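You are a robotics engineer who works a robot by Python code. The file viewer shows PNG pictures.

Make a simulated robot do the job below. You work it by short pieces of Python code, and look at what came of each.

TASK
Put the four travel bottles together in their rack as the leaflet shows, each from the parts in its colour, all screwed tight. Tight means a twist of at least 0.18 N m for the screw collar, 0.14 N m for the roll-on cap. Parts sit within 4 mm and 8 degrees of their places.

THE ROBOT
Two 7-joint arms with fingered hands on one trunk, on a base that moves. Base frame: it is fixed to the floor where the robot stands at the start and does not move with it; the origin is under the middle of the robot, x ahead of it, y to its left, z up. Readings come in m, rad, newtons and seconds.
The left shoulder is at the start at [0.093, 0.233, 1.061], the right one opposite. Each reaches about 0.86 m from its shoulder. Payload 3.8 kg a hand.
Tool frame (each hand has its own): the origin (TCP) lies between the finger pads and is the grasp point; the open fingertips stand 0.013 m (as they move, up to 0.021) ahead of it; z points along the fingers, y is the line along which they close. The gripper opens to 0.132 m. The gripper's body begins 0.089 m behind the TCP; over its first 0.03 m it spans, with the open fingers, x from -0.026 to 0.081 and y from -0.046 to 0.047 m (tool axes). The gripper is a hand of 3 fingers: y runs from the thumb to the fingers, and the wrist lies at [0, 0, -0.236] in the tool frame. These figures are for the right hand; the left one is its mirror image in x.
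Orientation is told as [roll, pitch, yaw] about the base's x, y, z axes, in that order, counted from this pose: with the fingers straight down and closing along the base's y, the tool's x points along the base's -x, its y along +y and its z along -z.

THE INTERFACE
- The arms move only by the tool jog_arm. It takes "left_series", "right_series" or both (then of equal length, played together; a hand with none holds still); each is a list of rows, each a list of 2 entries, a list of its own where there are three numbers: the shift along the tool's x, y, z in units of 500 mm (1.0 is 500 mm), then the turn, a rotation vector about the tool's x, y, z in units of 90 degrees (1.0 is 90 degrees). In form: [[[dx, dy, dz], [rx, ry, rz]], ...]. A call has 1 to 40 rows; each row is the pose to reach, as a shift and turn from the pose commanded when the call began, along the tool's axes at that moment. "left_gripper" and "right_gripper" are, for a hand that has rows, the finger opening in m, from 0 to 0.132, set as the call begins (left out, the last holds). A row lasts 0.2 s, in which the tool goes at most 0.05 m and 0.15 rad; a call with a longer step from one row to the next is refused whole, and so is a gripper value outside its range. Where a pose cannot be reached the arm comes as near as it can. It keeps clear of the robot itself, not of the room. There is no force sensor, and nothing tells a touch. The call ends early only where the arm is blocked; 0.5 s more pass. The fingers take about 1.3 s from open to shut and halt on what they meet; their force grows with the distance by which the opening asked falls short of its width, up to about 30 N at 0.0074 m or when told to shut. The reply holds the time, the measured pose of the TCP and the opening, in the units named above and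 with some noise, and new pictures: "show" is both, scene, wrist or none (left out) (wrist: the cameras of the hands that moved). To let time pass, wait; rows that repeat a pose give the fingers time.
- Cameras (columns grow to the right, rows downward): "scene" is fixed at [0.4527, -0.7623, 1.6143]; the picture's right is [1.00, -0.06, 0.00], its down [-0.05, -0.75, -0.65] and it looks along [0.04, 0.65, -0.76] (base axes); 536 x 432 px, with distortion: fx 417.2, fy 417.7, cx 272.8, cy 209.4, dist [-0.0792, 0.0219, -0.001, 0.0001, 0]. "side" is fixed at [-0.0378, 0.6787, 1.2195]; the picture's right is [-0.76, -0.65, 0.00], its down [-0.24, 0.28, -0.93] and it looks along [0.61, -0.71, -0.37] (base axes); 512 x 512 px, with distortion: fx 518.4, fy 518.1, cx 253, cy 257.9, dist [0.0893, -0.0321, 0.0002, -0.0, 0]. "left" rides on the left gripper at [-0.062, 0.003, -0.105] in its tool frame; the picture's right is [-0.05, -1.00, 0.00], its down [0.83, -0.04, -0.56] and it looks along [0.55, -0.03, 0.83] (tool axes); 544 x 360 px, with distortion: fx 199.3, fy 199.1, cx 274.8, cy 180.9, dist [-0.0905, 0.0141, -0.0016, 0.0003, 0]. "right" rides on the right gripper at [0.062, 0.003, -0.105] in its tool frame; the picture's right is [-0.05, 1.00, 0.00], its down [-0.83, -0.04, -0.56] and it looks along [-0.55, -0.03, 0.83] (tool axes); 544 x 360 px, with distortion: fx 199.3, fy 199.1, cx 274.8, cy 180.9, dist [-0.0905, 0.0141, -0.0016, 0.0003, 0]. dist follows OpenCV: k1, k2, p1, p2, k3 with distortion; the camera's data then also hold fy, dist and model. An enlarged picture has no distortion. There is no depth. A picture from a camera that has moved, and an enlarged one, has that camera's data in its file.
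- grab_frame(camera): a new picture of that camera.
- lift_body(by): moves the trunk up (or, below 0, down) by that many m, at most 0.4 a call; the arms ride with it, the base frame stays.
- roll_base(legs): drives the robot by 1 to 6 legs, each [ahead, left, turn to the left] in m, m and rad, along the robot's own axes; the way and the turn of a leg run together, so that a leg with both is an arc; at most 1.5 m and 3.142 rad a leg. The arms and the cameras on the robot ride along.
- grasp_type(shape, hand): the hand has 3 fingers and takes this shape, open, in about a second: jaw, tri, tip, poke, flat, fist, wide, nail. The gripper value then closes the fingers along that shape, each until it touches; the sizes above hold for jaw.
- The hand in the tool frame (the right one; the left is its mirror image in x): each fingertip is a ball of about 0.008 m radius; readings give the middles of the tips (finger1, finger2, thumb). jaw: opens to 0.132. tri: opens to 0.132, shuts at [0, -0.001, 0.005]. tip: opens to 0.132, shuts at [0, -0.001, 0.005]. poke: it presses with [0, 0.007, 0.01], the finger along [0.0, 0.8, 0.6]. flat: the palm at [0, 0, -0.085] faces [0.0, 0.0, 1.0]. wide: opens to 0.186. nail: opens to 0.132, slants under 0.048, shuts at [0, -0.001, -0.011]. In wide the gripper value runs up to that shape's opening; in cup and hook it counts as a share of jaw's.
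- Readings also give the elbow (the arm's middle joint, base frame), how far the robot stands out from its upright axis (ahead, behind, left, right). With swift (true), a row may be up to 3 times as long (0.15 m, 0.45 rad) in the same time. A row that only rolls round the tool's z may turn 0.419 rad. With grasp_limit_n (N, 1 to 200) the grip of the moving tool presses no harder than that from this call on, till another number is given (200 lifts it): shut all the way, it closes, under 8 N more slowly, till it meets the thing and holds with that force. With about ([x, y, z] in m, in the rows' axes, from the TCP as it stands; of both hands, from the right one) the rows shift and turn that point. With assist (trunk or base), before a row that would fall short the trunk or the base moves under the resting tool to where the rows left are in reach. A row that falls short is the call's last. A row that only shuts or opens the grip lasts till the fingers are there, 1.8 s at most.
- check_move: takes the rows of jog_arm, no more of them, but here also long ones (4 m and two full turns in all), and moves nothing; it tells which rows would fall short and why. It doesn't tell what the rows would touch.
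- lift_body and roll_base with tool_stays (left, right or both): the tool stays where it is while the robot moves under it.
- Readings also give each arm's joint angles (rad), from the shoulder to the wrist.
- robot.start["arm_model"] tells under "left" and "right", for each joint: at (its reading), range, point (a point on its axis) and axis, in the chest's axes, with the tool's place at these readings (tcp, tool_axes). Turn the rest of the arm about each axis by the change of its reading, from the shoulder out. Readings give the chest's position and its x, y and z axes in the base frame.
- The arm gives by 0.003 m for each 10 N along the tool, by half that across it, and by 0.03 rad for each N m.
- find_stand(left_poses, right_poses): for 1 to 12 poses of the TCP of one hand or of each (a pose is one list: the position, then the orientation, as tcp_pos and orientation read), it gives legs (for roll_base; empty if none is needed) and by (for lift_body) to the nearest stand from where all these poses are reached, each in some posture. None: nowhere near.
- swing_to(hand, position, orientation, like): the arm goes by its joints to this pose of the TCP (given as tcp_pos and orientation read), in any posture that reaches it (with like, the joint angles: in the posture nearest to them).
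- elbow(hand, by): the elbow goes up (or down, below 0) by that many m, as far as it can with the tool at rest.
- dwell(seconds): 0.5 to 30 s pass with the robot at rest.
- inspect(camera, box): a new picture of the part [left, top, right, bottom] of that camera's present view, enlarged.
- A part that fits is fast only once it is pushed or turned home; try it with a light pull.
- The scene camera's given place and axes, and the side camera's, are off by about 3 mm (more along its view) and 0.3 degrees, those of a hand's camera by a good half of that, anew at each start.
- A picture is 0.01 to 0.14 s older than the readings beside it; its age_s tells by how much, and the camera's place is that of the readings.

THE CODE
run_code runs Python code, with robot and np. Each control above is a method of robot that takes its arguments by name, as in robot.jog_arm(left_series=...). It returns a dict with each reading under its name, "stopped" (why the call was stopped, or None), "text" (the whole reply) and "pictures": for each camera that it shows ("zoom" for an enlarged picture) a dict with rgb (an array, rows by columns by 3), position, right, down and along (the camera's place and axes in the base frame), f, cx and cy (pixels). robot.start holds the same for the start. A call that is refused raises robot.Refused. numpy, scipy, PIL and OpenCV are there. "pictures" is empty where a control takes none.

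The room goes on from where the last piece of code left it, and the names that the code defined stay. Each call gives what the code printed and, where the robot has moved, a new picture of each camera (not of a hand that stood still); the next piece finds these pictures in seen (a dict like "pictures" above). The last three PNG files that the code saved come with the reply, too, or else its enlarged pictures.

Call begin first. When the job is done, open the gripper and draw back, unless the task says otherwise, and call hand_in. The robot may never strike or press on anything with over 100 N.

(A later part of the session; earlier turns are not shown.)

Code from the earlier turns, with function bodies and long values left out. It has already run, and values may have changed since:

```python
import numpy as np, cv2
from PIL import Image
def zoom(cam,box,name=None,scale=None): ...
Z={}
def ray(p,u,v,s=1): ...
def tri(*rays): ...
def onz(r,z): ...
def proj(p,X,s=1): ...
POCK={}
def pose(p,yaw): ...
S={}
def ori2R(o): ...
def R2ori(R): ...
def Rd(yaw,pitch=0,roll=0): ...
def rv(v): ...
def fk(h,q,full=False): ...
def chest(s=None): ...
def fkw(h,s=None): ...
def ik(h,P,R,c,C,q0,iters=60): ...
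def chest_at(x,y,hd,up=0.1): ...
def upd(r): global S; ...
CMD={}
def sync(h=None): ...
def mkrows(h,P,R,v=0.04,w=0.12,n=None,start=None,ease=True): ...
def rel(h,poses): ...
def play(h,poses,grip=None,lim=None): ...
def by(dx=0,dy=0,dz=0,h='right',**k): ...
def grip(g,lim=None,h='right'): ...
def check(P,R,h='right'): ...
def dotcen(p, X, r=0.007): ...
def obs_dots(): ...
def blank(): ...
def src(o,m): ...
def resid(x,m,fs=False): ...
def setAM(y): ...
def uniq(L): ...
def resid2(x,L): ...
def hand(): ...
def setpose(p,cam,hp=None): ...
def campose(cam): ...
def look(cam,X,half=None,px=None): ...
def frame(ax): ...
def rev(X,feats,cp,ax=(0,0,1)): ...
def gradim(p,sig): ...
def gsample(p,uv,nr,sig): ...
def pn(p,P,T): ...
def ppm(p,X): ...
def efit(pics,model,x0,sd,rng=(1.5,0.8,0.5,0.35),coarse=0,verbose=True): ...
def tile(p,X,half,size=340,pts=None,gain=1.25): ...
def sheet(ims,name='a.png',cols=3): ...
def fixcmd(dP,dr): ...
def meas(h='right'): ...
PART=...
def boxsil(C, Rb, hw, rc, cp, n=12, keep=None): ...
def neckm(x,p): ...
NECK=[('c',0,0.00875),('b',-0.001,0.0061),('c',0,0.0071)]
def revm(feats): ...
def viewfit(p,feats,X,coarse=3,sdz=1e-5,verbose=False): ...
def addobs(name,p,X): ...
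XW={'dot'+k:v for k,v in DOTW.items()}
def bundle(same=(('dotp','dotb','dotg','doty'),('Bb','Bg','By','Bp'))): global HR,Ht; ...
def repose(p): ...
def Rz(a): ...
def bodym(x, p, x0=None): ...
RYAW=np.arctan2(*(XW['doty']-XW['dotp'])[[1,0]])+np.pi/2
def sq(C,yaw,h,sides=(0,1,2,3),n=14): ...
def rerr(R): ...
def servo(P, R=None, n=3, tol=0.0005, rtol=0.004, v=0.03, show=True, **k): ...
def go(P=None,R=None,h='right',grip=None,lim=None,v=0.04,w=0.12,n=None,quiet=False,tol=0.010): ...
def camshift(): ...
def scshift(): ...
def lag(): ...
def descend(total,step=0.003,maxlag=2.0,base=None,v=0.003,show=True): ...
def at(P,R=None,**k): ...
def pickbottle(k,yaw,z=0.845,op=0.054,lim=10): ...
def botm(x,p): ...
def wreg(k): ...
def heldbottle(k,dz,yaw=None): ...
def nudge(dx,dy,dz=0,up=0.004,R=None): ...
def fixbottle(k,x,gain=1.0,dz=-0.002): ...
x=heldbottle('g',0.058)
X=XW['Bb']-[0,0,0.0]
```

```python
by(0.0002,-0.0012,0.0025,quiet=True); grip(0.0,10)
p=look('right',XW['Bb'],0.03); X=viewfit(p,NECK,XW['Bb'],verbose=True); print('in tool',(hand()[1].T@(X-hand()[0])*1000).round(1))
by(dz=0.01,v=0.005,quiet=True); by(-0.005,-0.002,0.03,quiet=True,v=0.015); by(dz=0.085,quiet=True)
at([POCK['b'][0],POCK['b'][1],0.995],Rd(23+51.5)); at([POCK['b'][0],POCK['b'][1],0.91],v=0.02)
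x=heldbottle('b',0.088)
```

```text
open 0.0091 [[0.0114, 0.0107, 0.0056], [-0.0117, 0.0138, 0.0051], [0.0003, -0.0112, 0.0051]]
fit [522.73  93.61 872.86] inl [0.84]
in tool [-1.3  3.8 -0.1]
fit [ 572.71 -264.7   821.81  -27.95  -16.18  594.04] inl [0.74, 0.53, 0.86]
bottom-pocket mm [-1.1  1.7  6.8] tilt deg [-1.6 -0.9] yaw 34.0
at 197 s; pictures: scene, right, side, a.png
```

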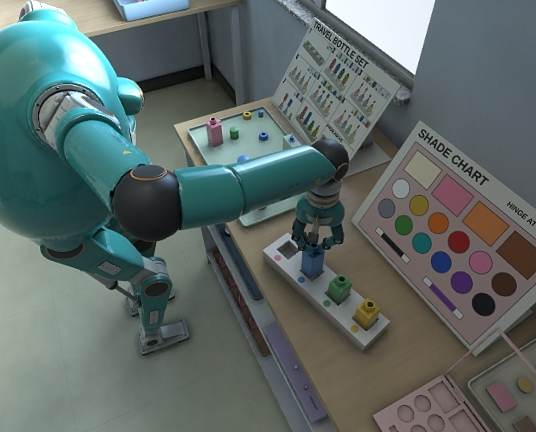

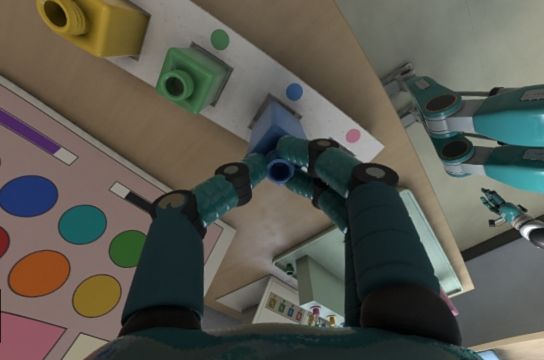

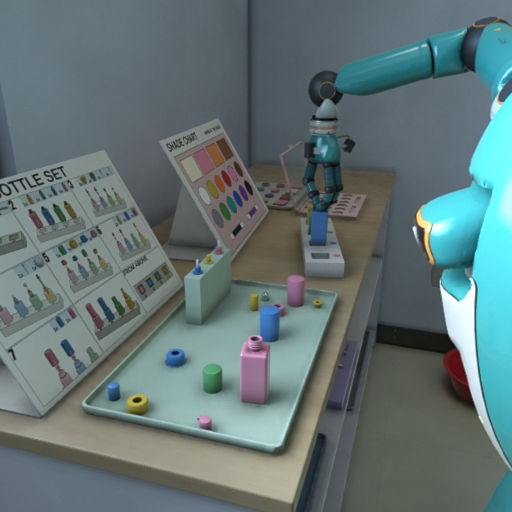

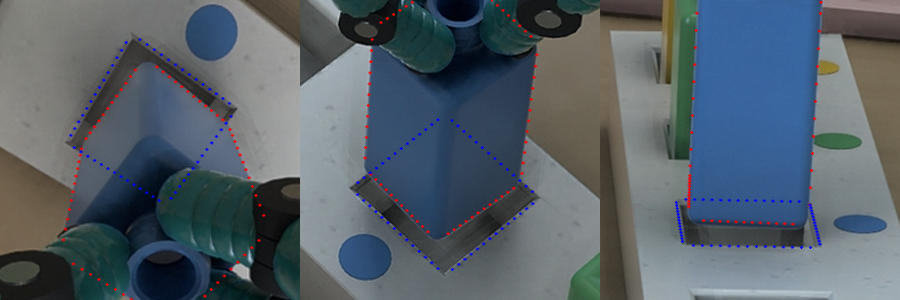

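```python
for i in range(3):
    fixbottle('b',x,0.9,dz=-0.002 if i==0 else 0)
    x=heldbottle('b',0.088)
    if np.linalg.norm((x[:3]-POCK['b'])[:2])<0.001 and abs(x[5]-RYAW)<0.02:
        descend(0.027+x[2]-0.815,0.004,2.8,base=np.array([0,0,0.5])); print(hand()[0]); break
```

```text
fit [ 573.67 -266.1   820.66   -0.91   -6.35  665.73] inl [0.79, 0.49, 0.72]
bottom-pocket mm [-0.2  0.3  5.7] tilt deg [-0.1 -0.4] yaw 38.1
4.0:[ 0.   0.3 -0.4] 8.0:[-0.2 -0.3 -0.5] 12.0:[0.3 1.  0.6] 16.0:[ 1.2  0.9 -0. ] 20.0:[-0.4 -0.3 -0.7] 24.0:[-0.2  0.7 -0.3] 28.0:[ 0.5 -0.7  0. ] 32.0:[1.  0.8 0.9] 32.7:[0.6 0.5 1.3]
[ 0.576  -0.269   0.8782]
at 205 s; pictures: scene, right, side, a.png
```

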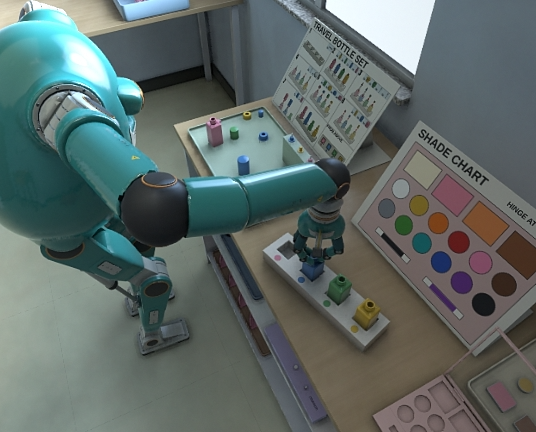

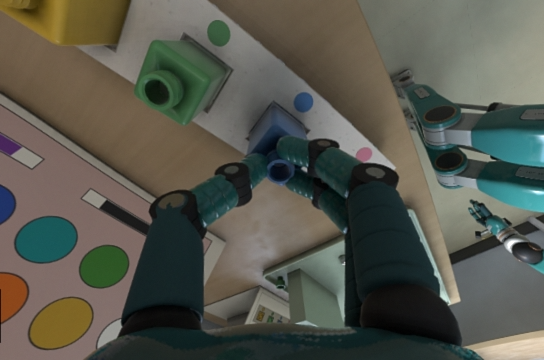

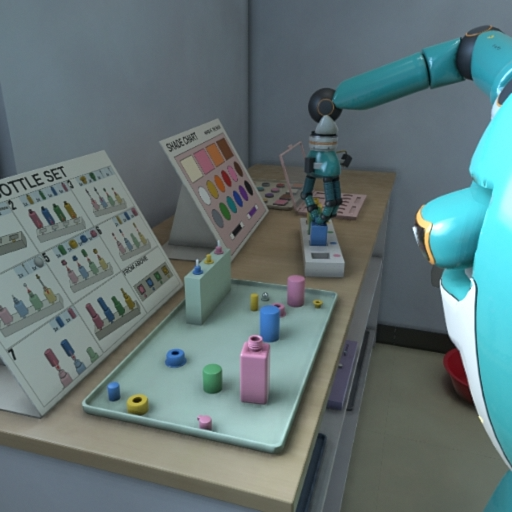

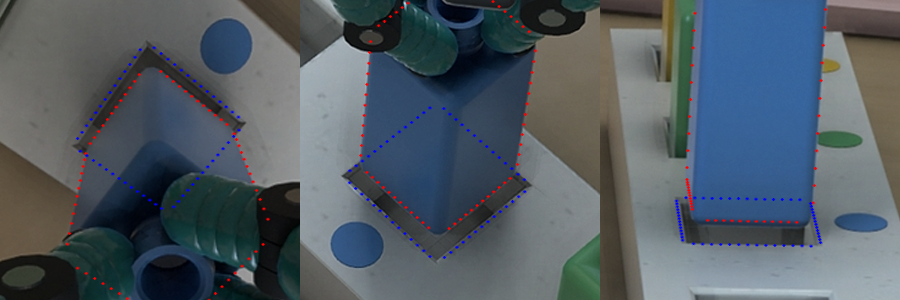

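```python
by(dz=-0.001,quiet=True); grip(0.036); by(dz=0.03,v=0.01,quiet=True); by(dz=0.06,quiet=True)
p=pickbottle('p',31.7)
grip(0.0,10); by(dz=0.01,v=0.005,quiet=True); by(dz=0.12,quiet=True)
at([POCK['p'][0],POCK['p'][1],0.975],Rd(37.9)); at([POCK['p'][0],POCK['p'][1],0.881],v=0.02)
x=heldbottle('p',0.058)
for i in range(3):
    fixbottle('p',x,0.9,dz=-0.002 if i==0 else 0)
    x=heldbottle('p',0.058)
    if np.linalg.norm((x[:3]-POCK['p'])[:2])<0.001 and abs(x[5]-RYAW)<0.02:
        descend(0.028+x[2]-0.815,0.004,2.8,base=np.array([0,0,0.5])); print(hand()[0]); break
```

```text
open 0.0393 [[0.0119, 0.0271, 0.005], [-0.0119, 0.0252, 0.0051], [0.0002, -0.028, 0.0043]]
fit [342.92 227.1  872.84] inl [0.96]
neck from tcp [  0.1   0.2 -31.8]
fit [341.61 226.32 872.84] inl [0.61]
neck from tcp [-0.9 -0.7 29.6]
open 0.0311 [[0.0123, 0.0235, 0.0055], [-0.0123, 0.0246, 0.0053], [-0.0007, -0.0245, 0.0046]]
fit [ 528.39 -204.4   821.81  -14.33  -16.18  673.54] inl [0.61, 0.53, 0.67]
bottom-pocket mm [2.5 0.5 6.8] tilt deg [-0.8 -0.9] yaw 38.6
fit [ 526.14 -204.46  819.14    0.9     0.38  663.76] inl [0.64, 0.61, 0.68]
bottom-pocket mm [0.2 0.5 4.1] tilt deg [0.1 0. ] yaw 38.0
4.0:[-0.1 -0.1 -1.7] 8.0:[ 0.4 -0.1 -1.8] 12.0:[ 0.5  0.8 -0.9] 16.0:[ 0.2  0.5 -0.6] 20.0:[-0.1  0.5 -1.4] 24.0:[ 0.8  0.4 -1.1] 28.0:[ 0.3  0.3 -1. ] 32.0:[0.4 0.3 0.2] 32.1:[0.4 0.3 0.3]
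[ 0.5248 -0.2054  0.848 ]
at 234 s; pictures: scene, right, side, a.png
```

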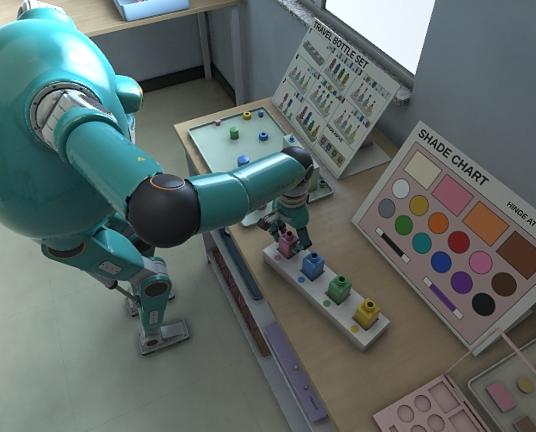

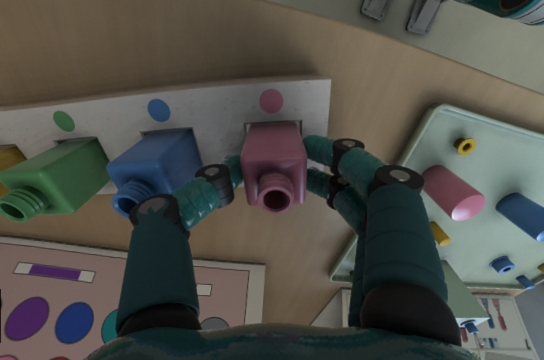

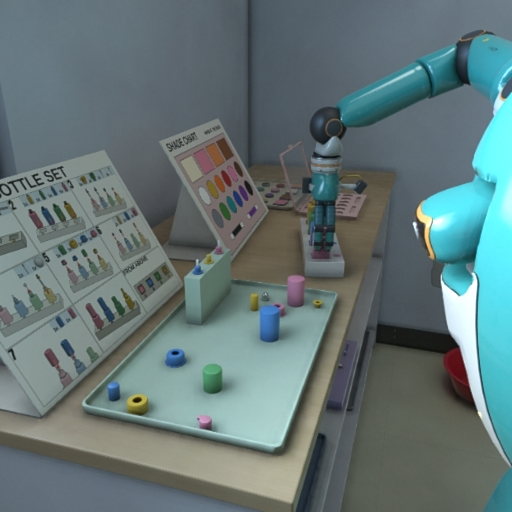

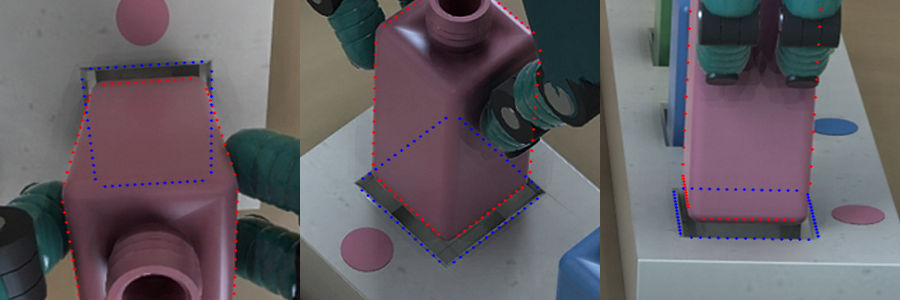

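```python
grip(0.046); by(dz=0.03,v=0.01,quiet=True); by(dz=0.08,quiet=True)
at([0.50,0.05,0.97],Rd(22))
NECKP={}
def necks(keys='pbgy',show=True):
    ims=[]
    for k in keys:
        X=NECKP.get(k,np.r_[POCK[k][:2],0.876]); pics=[look(c,X) for c in ['scene','side']]
        Xs=[viewfit(p,NECK,X,2.4) for p in pics]
        Xn,e=tri(*[(p['position'],(x-p['position'])/np.linalg.norm(x-p['position'])) for p,x in zip(pics,Xs)]); NECKP[k]=Xn
        print(k,(Xn*1000).round(1),e,((Xn-POCK[k])*1000).round(1))
        ims+=[tile(p,Xn,0.016,200,rev(Xn,NECK,p['position'])[0]) for p in pics]
    if show: sheet(ims,cols=4)
necks()
for k in 'pbgy':
    print(k,(dotcen(look('scene',XW['dot'+k]),XW['dot'+k],0.0078)[1]-XW['dot'+k])*1000)
```

```text
open 0.0451 [[0.0115, 0.0301, 0.0052], [-0.0118, 0.0313, 0.0058], [0.0007, -0.0313, 0.0053]]
p [ 526.1 -204.8  877.2] [0.0001, 0.0001] [ 0.2  0.1 62.2]
b [ 573.9 -266.1  877.1] [0.0001, 0.0001] [ 0.1  0.2 62.1]
g [ 622.6 -327.8  877.2] [0.0001, 0.0001] [ 0.9  0.  62.2]
y [ 668.9 -389.1  877.3] [0.0, 0.0] [-0.6  0.2 62.3]
p [0.0327 0.0253 0.    ]
b [0.0423 0.0852 0.    ]
g [-0.0079 -0.0168  0.    ]
y [ 0.0011 -0.0258  0.    ]
at 239 s; pictures: scene, right, side, a.png
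```

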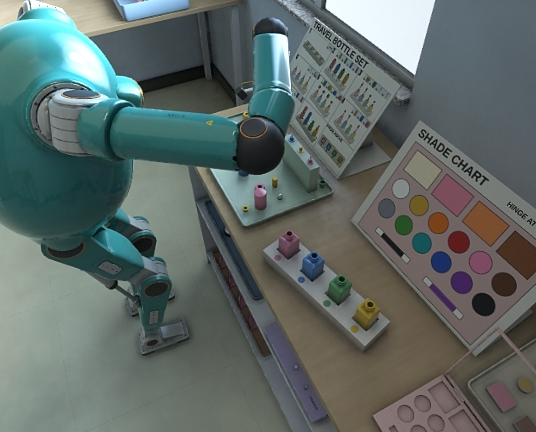

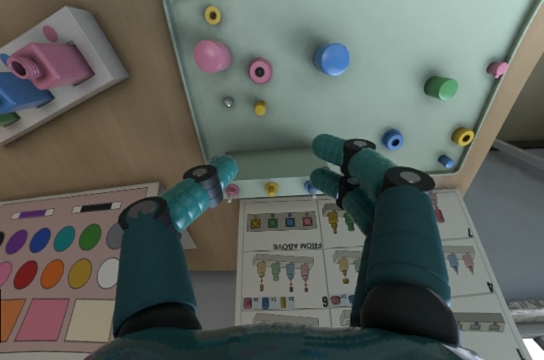

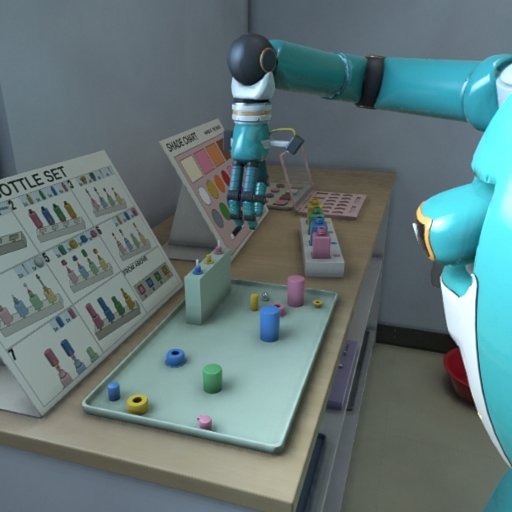

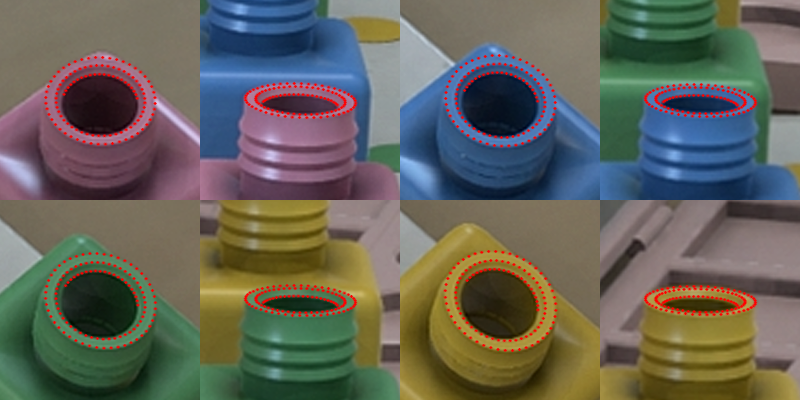

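```python
def profile(p,X,z0,z1,hw=0.016,k=10,gain=1.3,lab=None):
    v=np.r_[(X-p['position'])[:2],0]; v/=np.linalg.norm(v); e=np.cross(v,[0,0,1.])
    W=int(2*hw*1000*k); H=int((z1-z0)*1000*k)
    a,b=np.meshgrid((np.arange(W)-W/2)/k*1e-3,z1-np.arange(H)/k*1e-3)
    P=np.r_[X[:2],0]+a[...,None]*e+b[...,None]*np.array([0,0,1.]); uv=proj(p,P.reshape(-1,3)).astype(np.float32).reshape(H,W,2)
    im=np.clip(cv2.remap(p['rgb'],uv[...,0],uv[...,1],cv2.INTER_CUBIC).astype(float)*gain,0,255).astype(np.uint8)
    for z in range(int(np.ceil(z0*1000)),int(z1*1000)+1):
        y=int((z1*1000-z)*k); cv2.line(im,(0,y),(10 if z%5==0 else 4,y),(255,255,0),1)
        if z%5==0: cv2.putText(im,str(z),(12,y+4),0,0.35,(255,255,0),1); cv2.line(im,(W-10,y),(W,y),(255,255,0),1)
    for x in range(-int(hw*1000),int(hw*1000)+1): 
        u=int(W/2+x*k); cv2.line(im,(u,H-(10 if x%5==0 else 4)),(u,H),(255,255,0),1)
    cv2.line(im,(W//2,0),(W//2,12),(255,0,0),1)
    if lab: cv2.putText(im,lab,(W//2+5,12),0,0.45,(255,255,255),1)
    return im
# re-derive part positions with the corrected fixed cameras
a,b,f=[setpose(Z[k],'side') for k in 'abf']; c=setpose(Z['c'],'scene')
for n,(p,u,v),(u2,v2) in [('pumpb',(a,252,280),(693,217)),('pumpp',(a,493,64),(812,359)),('pip',(a,381,228),(749,304)),('bulb',(a,900,682),(583,504)),('overp',(b,640,152),(490,594)),('overb',(b,338,507),(381,381)),
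  ('wiper',(b,885,421),(395,693)),('ball',(b,287,349),(616,615)),('colp',(b,425,465),(487,556)),('blk1',(a,105,484),(694,215)),('blk2',(a,281,503),(636,237)),('blk3',(a,628,158),(808,451)),
  ('headb',(f,195,478),(493,74)),('coly',(f,356,579),(405,90)),('capg',(f,868,372),(322,190)),('colb',(f,614,262),(510,218))]:
    PART[n],e=tri(ray(p,u,v,2),ray(c,u2,v2,2)); print(n,(PART[n]*1000).round(1),e)
PART['headp']=onz(ray(f,822,712,2),0.800); PART['blk4']=onz(ray(c,868,431,2),PART['blk3'][2])
ims=[profile(look('side',PART[n]-[0,0,0.008]),PART[n],z0,z0+0.034,lab=n) for n,z0 in [('pumpb',0.864),('pip',0.864),('wiper',0.778),('ball',0.778),('bulb',0.781),('colp',0.778)]]
sheet(ims)
ims=[profile(look('side',PART[n]-[0,0,0.008]),PART[n],z0,z0+0.042,0.02,8,lab=n) for n,z0 in [('colb',0.776),('coly',0.776),('capg',0.778),('headb',0.776),('headp',0.776),('overb',0.798)]]
sheet(ims,'b.png')
```

```text
pumpb [562.3 120.7 893.7] [0.0001, 0.0001]
pumpp [601.4  29.  893.8] [0.0001, 0.0001]
pip [581.5  75.2 883.8] [0.0001, 0.0001]
bulb [510.   33.7 812.7] [0.0004, 0.0004]
overp [468.1 -36.  834.3] [0.0002, 0.0002]
overb [427.1  92.4 834.1] [0.0002, 0.0002]
wiper [428.1 -50.3 793.6] [0.0001, 0.0001]
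ball [520.9 -11.3 791.5] [0.0003, 0.0003]
colp [468.4  19.  799. ] [0.0004, 0.0004]
blk1 [565.5 149.8 870.1] [0.0011, 0.0011]
blk2 [539.9 137.8 869.9] [0.0002, 0.0002]
blk3 [598.    0.8 870.2] [0.0001, 0.0001]
headb [486.3 351.4 802.6] [0.0002, 0.0002]
coly [441.8 347.2 798.1] [0.0002, 0.0002]
capg [400.8 250.4 813.4] [0.0003, 0.0003]
colb [489.  241.3 799.1] [0.0008, 0.0008]
at 239 s; pictures: a.png, b.png
```

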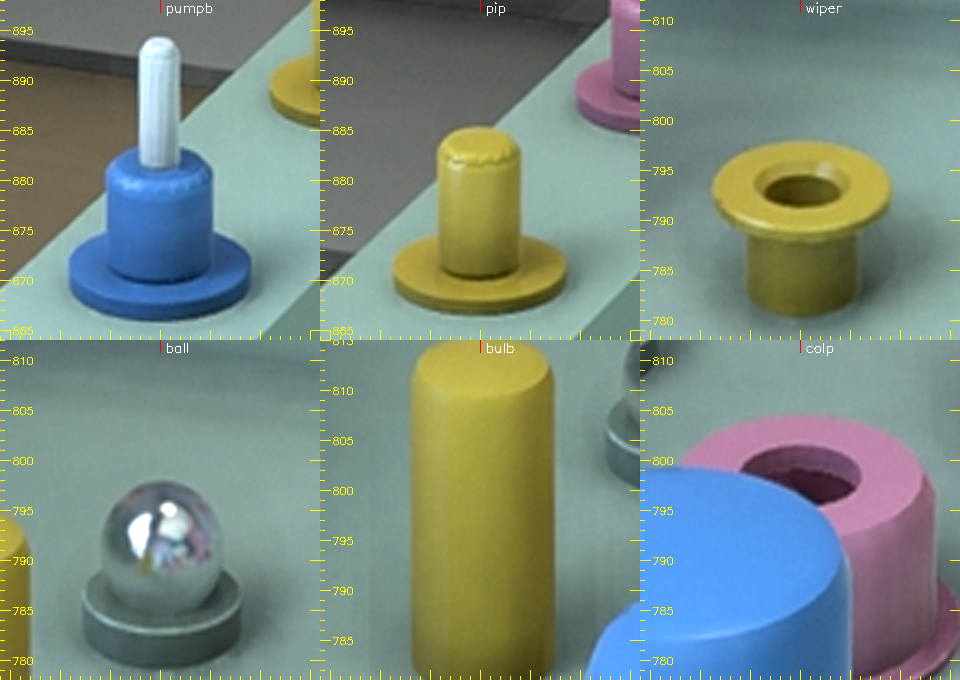

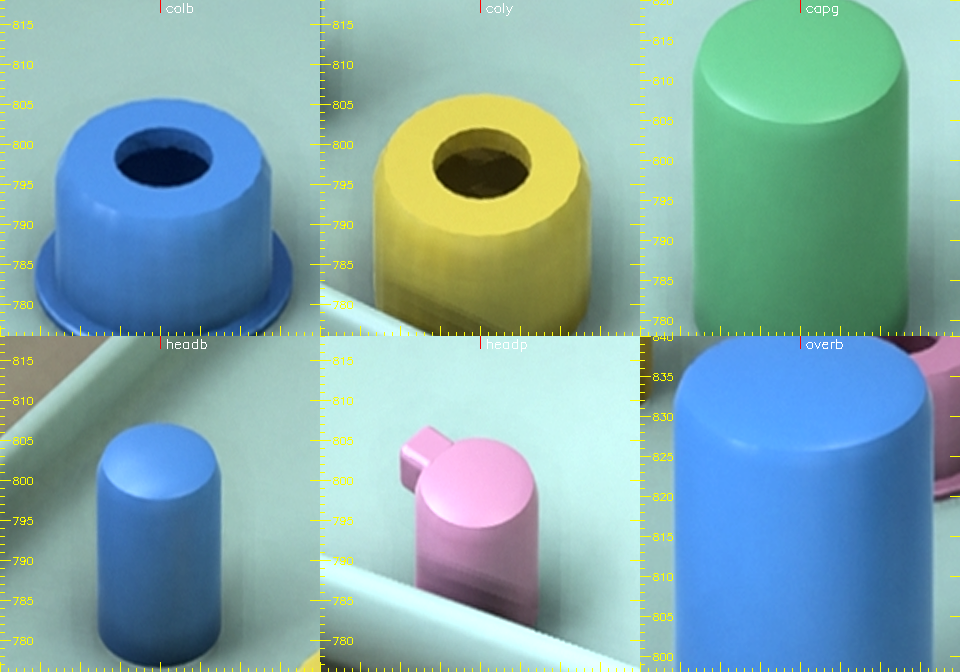

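```python
TRAY=0.7835
PUMP=[('c',0,0.0091),('f',-0.0017,0.0091),('s',0.001,0.008,0.0053),('f',0,0.0053),('s',0.011,0.021,0.0021)]
PIP=[('c',0,0.0087),('f',-0.0013,0.0087),('s',0.001,0.011,0.0041),('f',0,0.0041)]
WIP=[('c',0,0.0088),('c',0,0.0048),('b',-0.001,0.0039),('f',-0.0101,0.0056)]
def intool(X): P,R=hand(); return R.T@(X-P)
def see(feats,X,half=0.022,coarse=3,sdz=1e-5):
    p=look('right',X,half); X2=viewfit(p,feats,X,coarse,sdz,verbose=True); print('  in tool',(intool(X2)*1000).round(1)); return p,X2
def ov(p,X,feats,half=0.02,size=300,ax=(0,0,1),gain=1.2,C=None): return tile(p,X if C is None else C,half,size,rev(X,feats,p['position'],ax)[0],gain)
at([0.64,0.0,0.94],Rd(-110),grip=0.06)
H0=onz(ray(c,888,528,2),0.803); print(H0)
ph=look('right',H0,0.04)
Xp=np.r_[PART['pumpp'][:2],0.8717]
at([Xp[0],Xp[1],0.94],Rd(-67),grip=0.03); at([Xp[0],Xp[1],0.905],v=0.015)
p,X=see(PUMP,Xp); ph2=look('right',H0,0.04)
Image.fromarray(ph['rgb']).save('b.png')
sheet([ov(p,X,PUMP),tile(ph2,H0,0.03,300),tile(c,H0,0.02,300)])
```

```text
[0.6392 0.0213 0.803 ]
fit [601.48  28.6  871.7 ] inl [0.9]
  in tool [-0.1  0.3 32.6]
at 248 s; pictures: scene, right, side, b.png, a.png
```

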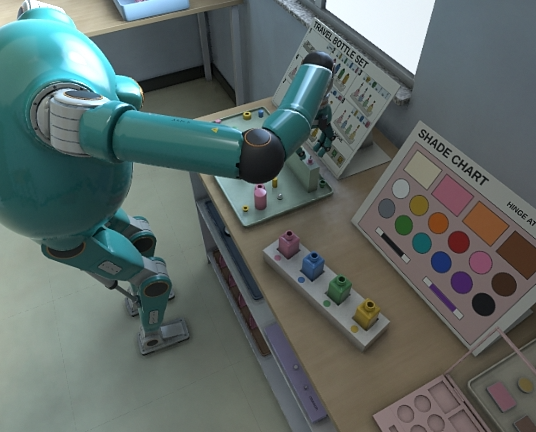

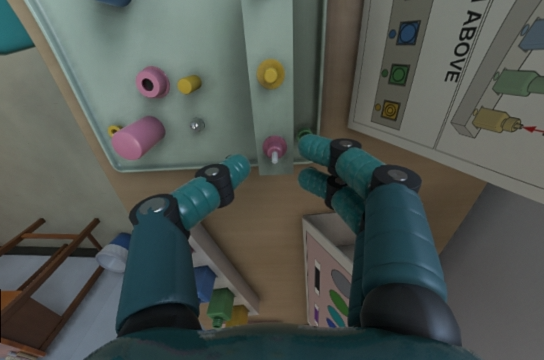

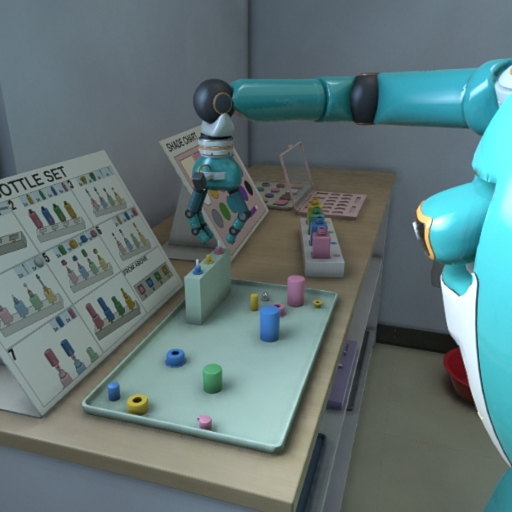

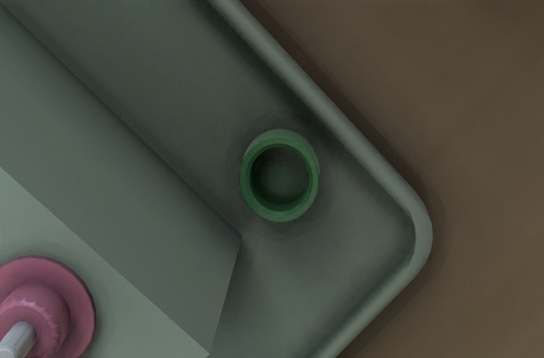

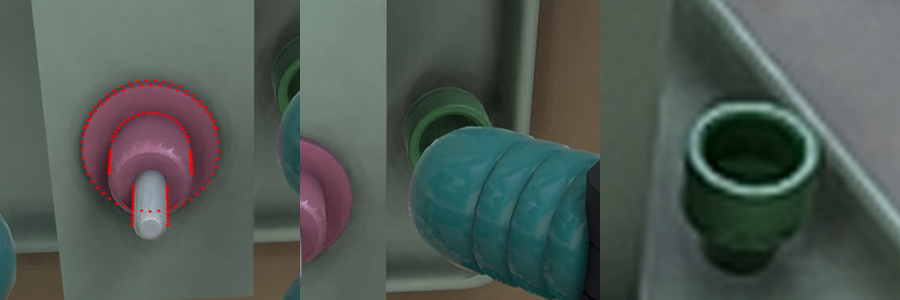

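```python
def align(feats,X,want,n=3,tol=0.0006,half=0.022,v=0.006,sdz=1e-5):
    want=np.array(want,float)
    for i in range(n+1):
        p,X=see(feats,X,half,sdz=sdz); e=hand()[1]@(intool(X)-want)
        if (np.linalg.norm(e[:2])<tol and abs(e[2])<0.0012) or i==n: break
        if e[2]<-0.004: 
            by(e[0],e[1],0,quiet=True); by(dz=e[2],v=v,quiet=True)
        else: nudge(*e,up=0.003)
    return p,X
grip(0.02)
p,X=align(PUMP,X,[0,0.0033,0.0133])
ps=look('side',X)
grip(0.0,6)
p2,X2=see(PUMP,X); ps2=look('side',X)
sheet([ov(p,X,PUMP),ov(ps,X,PUMP),ov(p2,X2,PUMP),ov(ps2,X,PUMP)],cols=2)
```

```text
open 0.02 [[0.0125, 0.0179, 0.0059], [-0.0118, 0.0179, 0.0046], [-0.0001, -0.0182, 0.0039]]
fit [602.08  28.39 871.7 ] inl [0.79]
  in tool [-0.8  0.2 33.5]
fit [601.93  28.91 871.7 ] inl [0.9]
  in tool [ 0.3  2.8 12.7]
fit [601.62  28.52 871.7 ] inl [0.91]
  in tool [ 0.3  3.1 14.5]
open 0.002 [[0.0118, 0.0104, 0.0065], [-0.0115, 0.0098, 0.0061], [0.0002, -0.0096, 0.0034]]
fit [603.71  26.3  871.7 ] inl [0.47]
  in tool [-2.5  3.3 14.3]
at 254 s; pictures: scene, right, side, a.png
```

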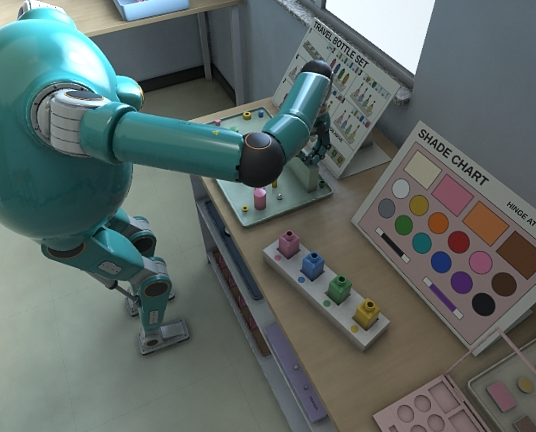

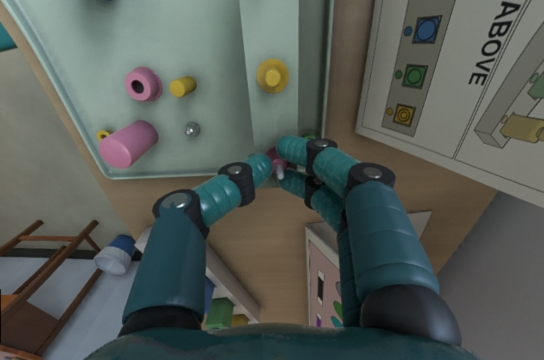

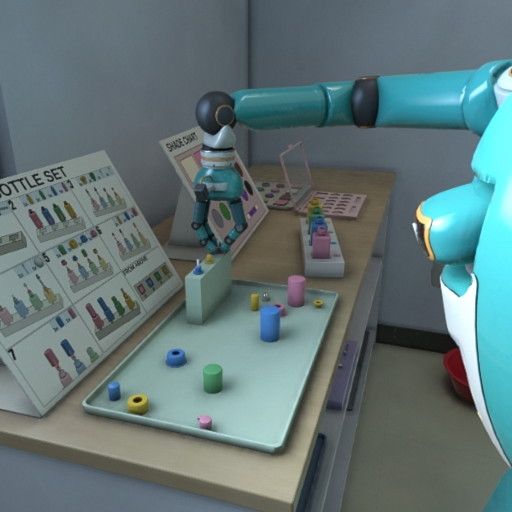

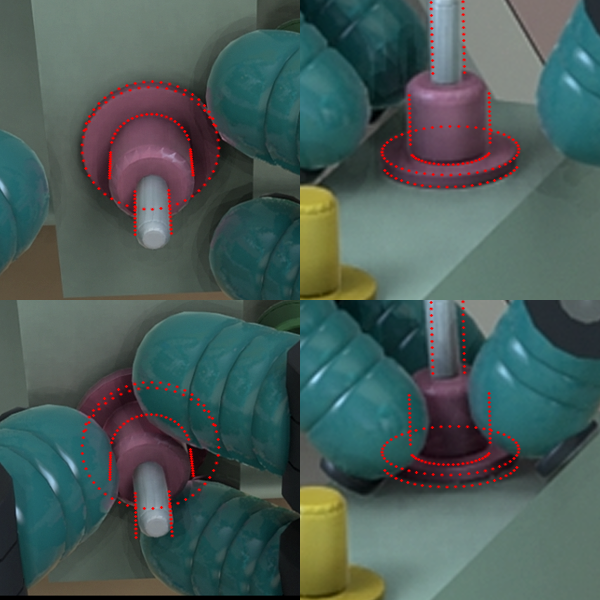

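```python
Xp=np.r_[X[:2],0.8717]; ims=[]
for dz in [0.012,0.04,0.06]:
    by(dz=dz,v=0.005,quiet=True); P=hand()[0]; print(P,S['right_opening'])
    C=np.r_[Xp[:2],(P[2]+0.86)/2]; hf=max(0.03,(P[2]-0.85)/2+0.005)
    ims.append(tile(look('side',C,hf),C,hf,400))
sheet(ims)
```

```text
[0.5994 0.0272 0.8965] 0.0024
[0.5993 0.0286 0.937 ] 0.0017
[0.598  0.0281 0.9959] 0.0017
at 261 s; pictures: scene, right, side, a.png
```

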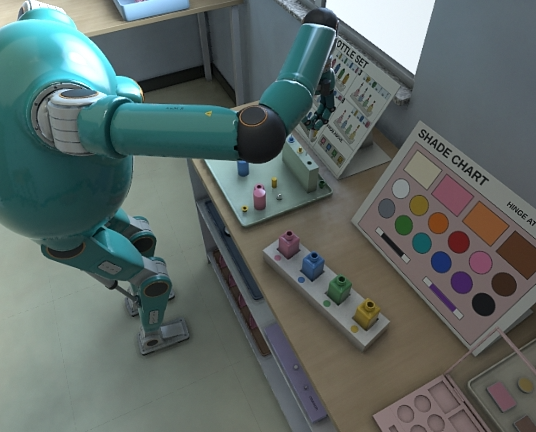

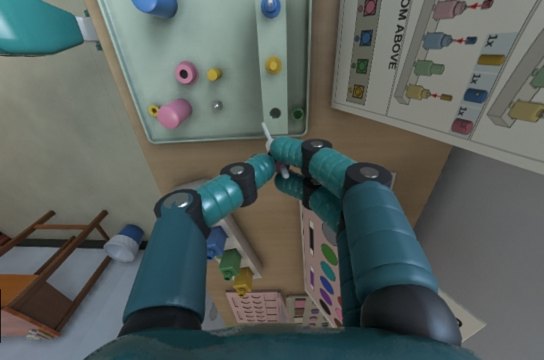

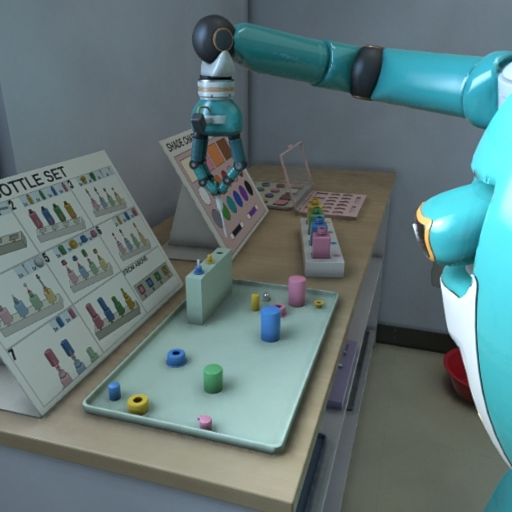

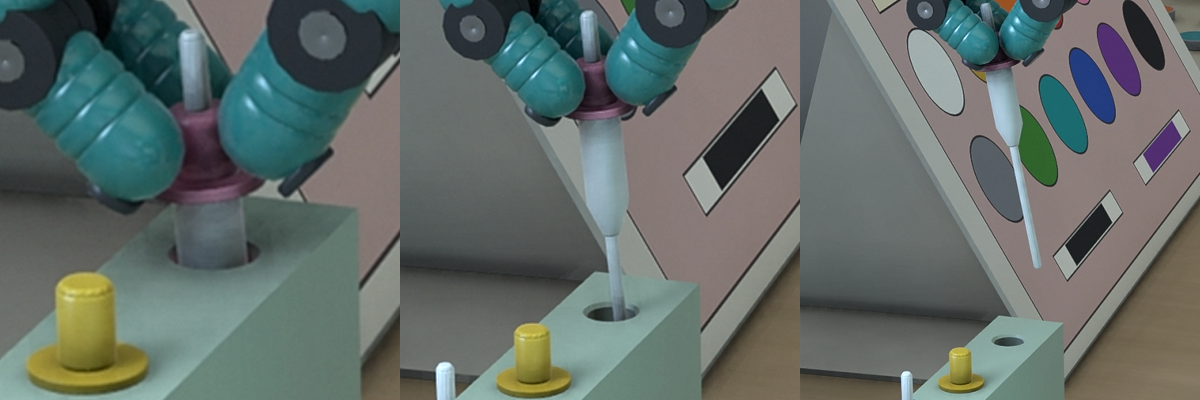

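```python
N=NECKP['p']
at([N[0],N[1],0.997],Rd(38),v=0.03)
P=hand()[0]; C=P-[0,0,0.045]
pics=[look('right',C,0.05),look('scene',C,0.06),look('side',C,0.06)]
print(S['right_fingertips'],S['right_opening'])
def tileM(p,X,half,size):
    u,v=proj(p,np.array(X,float))[0]; k=size/(2*half*1000*ppm(p,np.array(X,float))); return lambda a,b: ray(p,(a-size/2)/k+u,(b-size/2)/k+v)
sheet([tile(p,C,0.058,400) for p in pics]); TM=[tileM(p,C,0.058,400) for p in pics]
```

```text
[[0.0118, 0.0057, 0.0045], [-0.0119, 0.007, 0.0039], [0.0002, -0.0075, 0.003]] 0.002
at 265 s; pictures: scene, right, side, a.png
```

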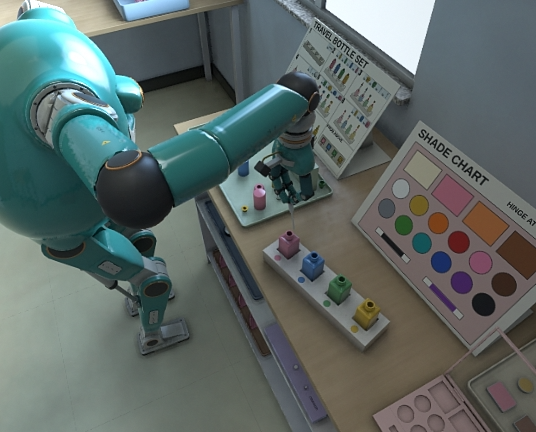

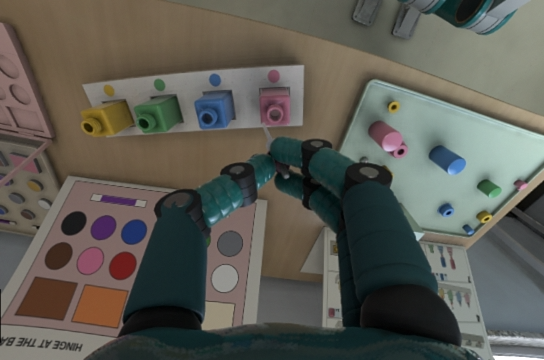

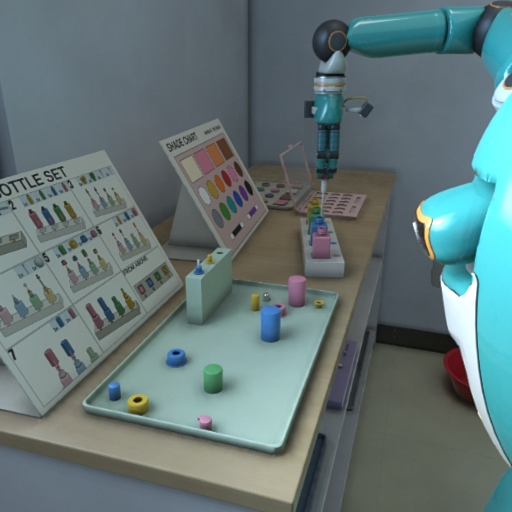

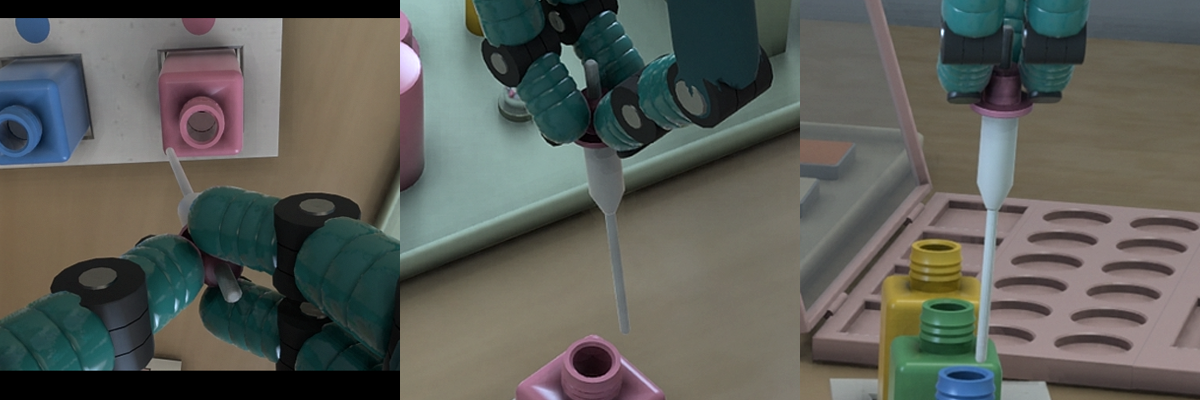

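```python
tip,e=tri(TM[0](170,151),TM[1](225,333),TM[2](181,359)); top,e2=tri(TM[0](232,295),TM[1](191,62),TM[2](208,27))
ax=(top-tip)/np.linalg.norm(top-tip); print(tip,e,top,e2,np.linalg.norm(top-tip),np.degrees(np.arccos(ax[2])),intool(tip),intool(top))
PUMPL=[('s',-0.003,-0.022,0.0053),('s',-0.036,-0.055,0.0015),('s',-0.055,-0.074,0.0015),('s',0.012,0.021,0.0021),('f',-0.0017,0.0091)]
def axm(feats): return lambda x,p: rev(x[:3],feats,p['position'],(x[3],x[4],1))
F0=top-ax*0.0223
x=efit(pics[1:],axm(PUMPL),np.r_[F0,ax[:2]/ax[2]],[.001,.001,.001,.02,.02])
LP=np.linalg.norm(top-tip)-0.0223
def upright(x,L,target,v=0.01):
    # turn the hand so that the part's axis is vertical and put the point L below the reference at target
    ax=np.r_[x[3:5],1];ax/=np.linalg.norm(ax); k=np.cross(ax,[0,0,1]); dR=rv(k/max(1e-9,np.linalg.norm(k))*np.arccos(ax[2]))
    P=hand()[0]; pt=x[:3]-ax*L; new=P+dR@(pt-P); return np.array(target)-new,dR
e,dR=upright(x,LP,N+[0,0,0.010]); print(e)
go(CMD['right'][0]+e,dR@CMD['right'][1],v=0.012,w=0.05,quiet=True)
def heldlong(N,feats,L,F0,cams=('scene','side')):
    C=F0-[0,0,L/2]; pics=[look(c,C,0.058) for c in cams]
    x=efit(pics,axm(feats),np.r_[F0,0,0],[.002,.002,.002,.04,.04],coarse=3,rng=(2.5,1.5,0.8,0.5)); ax=np.r_[x[3:5],1];ax/=np.linalg.norm(ax)
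    print('tip-neck',((x[:3]-ax*L-N)*1000).round(1),'ref-neck',((x[:3]-N)*1000).round(1),S['right_fingertips'])
    sheet([tile(p,C,0.058,400,[(axm(feats)(x,p)[0],(255,0,0)),(rev(N,NECK[:1],p['position'])[0],(0,0,255))]) for p in pics]); return x
x=heldlong(N,PUMPL,LP,N+[0,0,0.010+LP])
```

```text
[ 0.5344 -0.2135  0.9015] [0.0004, 0.0005, 0.0004] [ 0.5222 -0.1992  1.0053] [0.0005, 0.0003, 0.0003] 0.10547695344290876 10.23912389885283 [-0.0017 -0.0118  0.0969] [-0.0007  0.0069 -0.0069]
fit [ 524.63 -201.56  983.36 -119.86  126.31] inl [0.7, 0.7]
[ 0.0032 -0.0051 -0.0138]
fit [ 526.18 -205.14  971.09   -2.11   12.98] inl [0.58, 0.76]
tip-neck [ 0.3 -1.4 10.7] ref-neck [ 0.1 -0.3 93.9] [[0.0118, 0.0057, 0.0045], [-0.0119, 0.007, 0.0039], [0.0002, -0.0075, 0.003]]
at 266 s; pictures: scene, right, side, a.png
```

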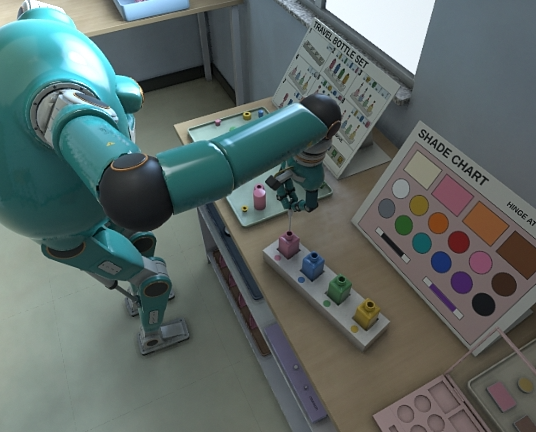

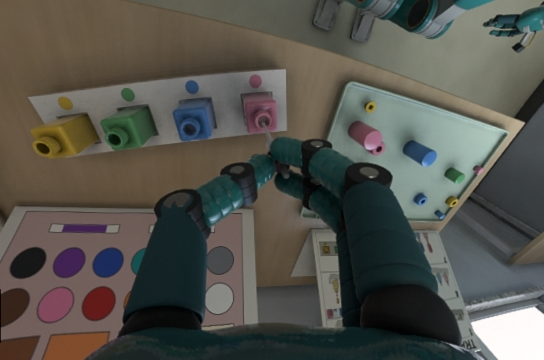

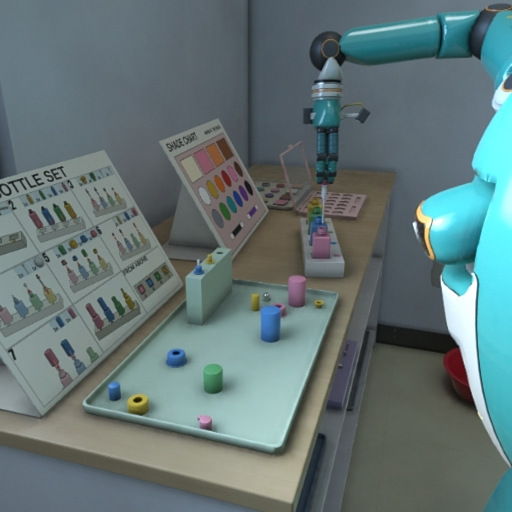

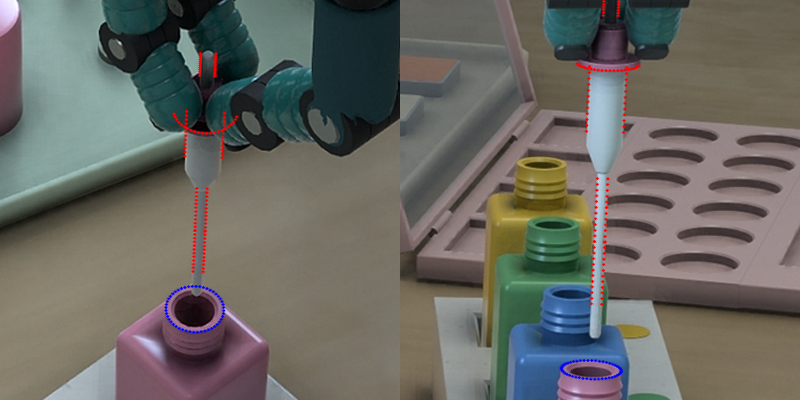

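```python
by(dz=-0.055,v=0.006,quiet=True); b0=lag(); print(b0)
descend(0.035,0.005,2.5,base=np.array([0,0,0.3]),v=0.003)
C=N+[0,0,0.005]
sheet([tile(look(c,C),C,0.025,340) for c in ['scene','side']])
```

```text
[-0.2443 -1.0949  0.1038]
5.0:[-0.5 -0.4 -0.3] 10.0:[-0.2 -0.7  0. ] 15.0:[-0.6 -0.1 -0.2] 20.0:[ 0.6 -0.9  0.2] 25.0:[ 0.7 -0.8 -0.2] 30.0:[ 0.6  0.1 -0.1] 35.0:[ 0.5 -0.1 -0.1]
at 274 s; pictures: scene, right, side, a.png
```

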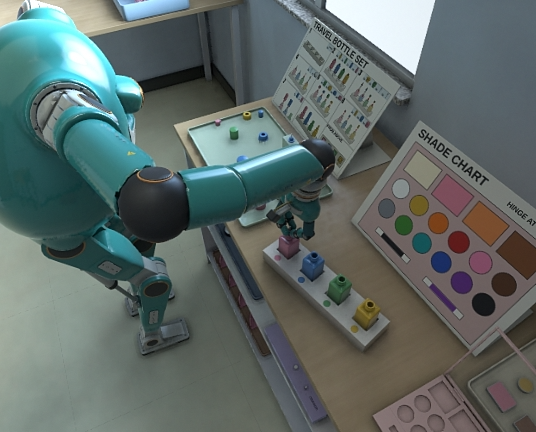

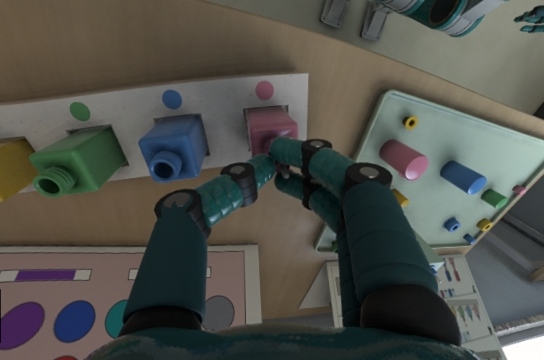

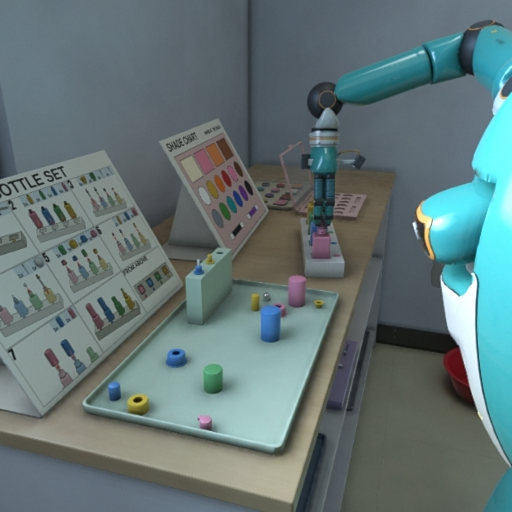

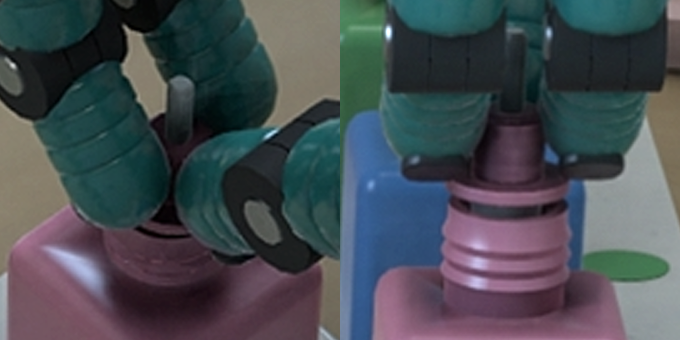

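```python
by(dz=-0.0025,quiet=True); grip(0.024); by(dz=0.03,v=0.006,quiet=True); by(dz=0.03,quiet=True)
Xp=np.r_[PART['pumpb'][:2],0.8717]
at([Xp[0],Xp[1],0.95],Rd(-67),grip=0.02); at([Xp[0],Xp[1],0.91],v=0.015)
ims=[]
for cam in ['scene','side']:
    p=look(cam,N); X=viewfit(p,PUMP,N+[0,0,0.0017],1.2,verbose=True); ims.append(ov(p,X,PUMP,0.025))
p,X=align(PUMP,Xp,[0,0.0033,0.0133])
ps=look('side',X)
grip(0.0,5)
ims.append(ov(look('side',X),X,PUMP)); sheet(ims)
```

```text
open 0.0274 [[0.0112, 0.0241, 0.0047], [-0.0118, 0.0225, 0.0054], [-0.0006, -0.021, 0.0051]]
fit [ 526.04 -205.14  878.91] inl [0.8]
fit [ 526.44 -205.59  878.91] inl [0.72]
fit [560.08 120.68 871.7 ] inl [0.91]
  in tool [-1.8 -2.2 37.3]
fit [559.63 121.   871.7 ] inl [0.85]
  in tool [ 3.4  3.1 12.5]
fit [559.49 120.78 871.7 ] inl [0.89]
  in tool [-0.5  3.  14.7]
fit [559.2  121.01 871.7 ] inl [0.88]
  in tool [ 0.4  3.6 13.6]
open 0.0015 [[0.012, 0.0079, 0.0053], [-0.0125, 0.0096, 0.0051], [-0.0002, -0.009, 0.0036]]
at 290 s; pictures: scene, right, side, a.png
```

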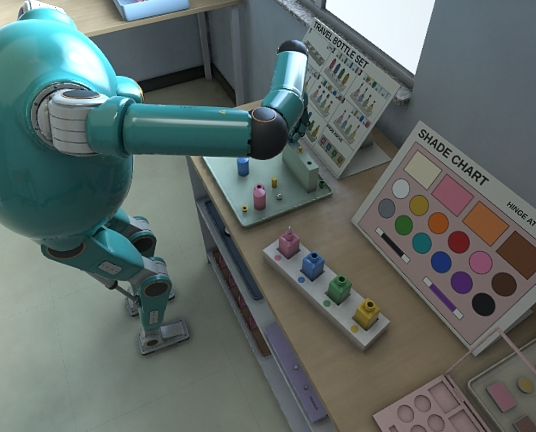

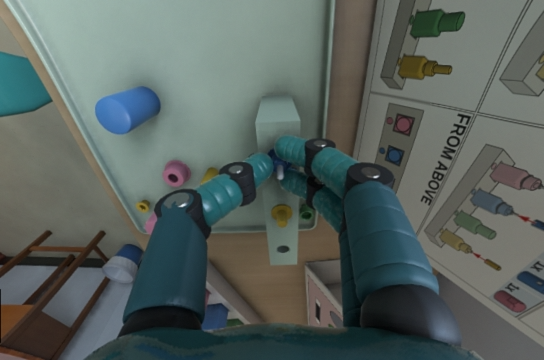

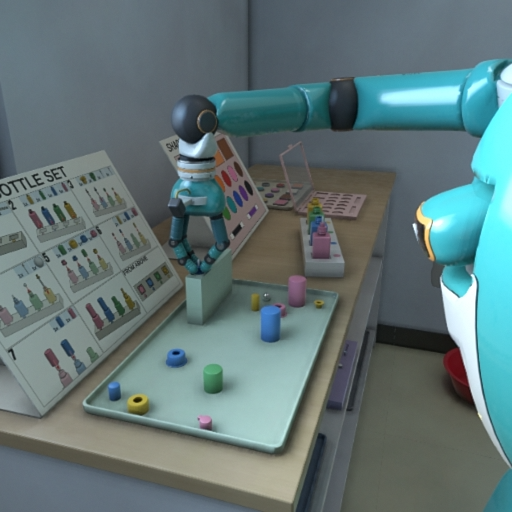

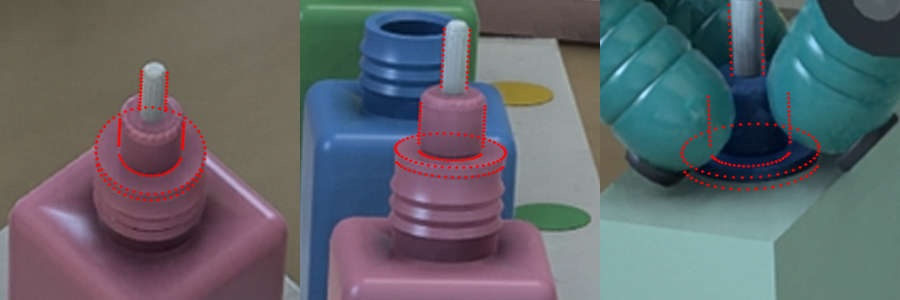

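```python
by(dz=0.112,v=0.006,quiet=True)
N=NECKP['b']
at([N[0],N[1],1.0],Rd(38),v=0.03)
P=hand()[0]; C=P-[0,0,0.045]
pics=[look('right',C,0.05),look('scene',C,0.06),look('side',C,0.06)]
print(S['right_fingertips'],S['right_opening'])
sheet([tile(p,C,0.058,400) for p in pics]); TM=[tileM(p,C,0.058,400) for p in pics]
```

```text
[[0.012, 0.0055, 0.0042], [-0.0125, 0.0096, 0.0051], [0.0004, -0.0072, 0.0049]] 0.0
at 299 s; pictures: scene, right, side, a.png
```

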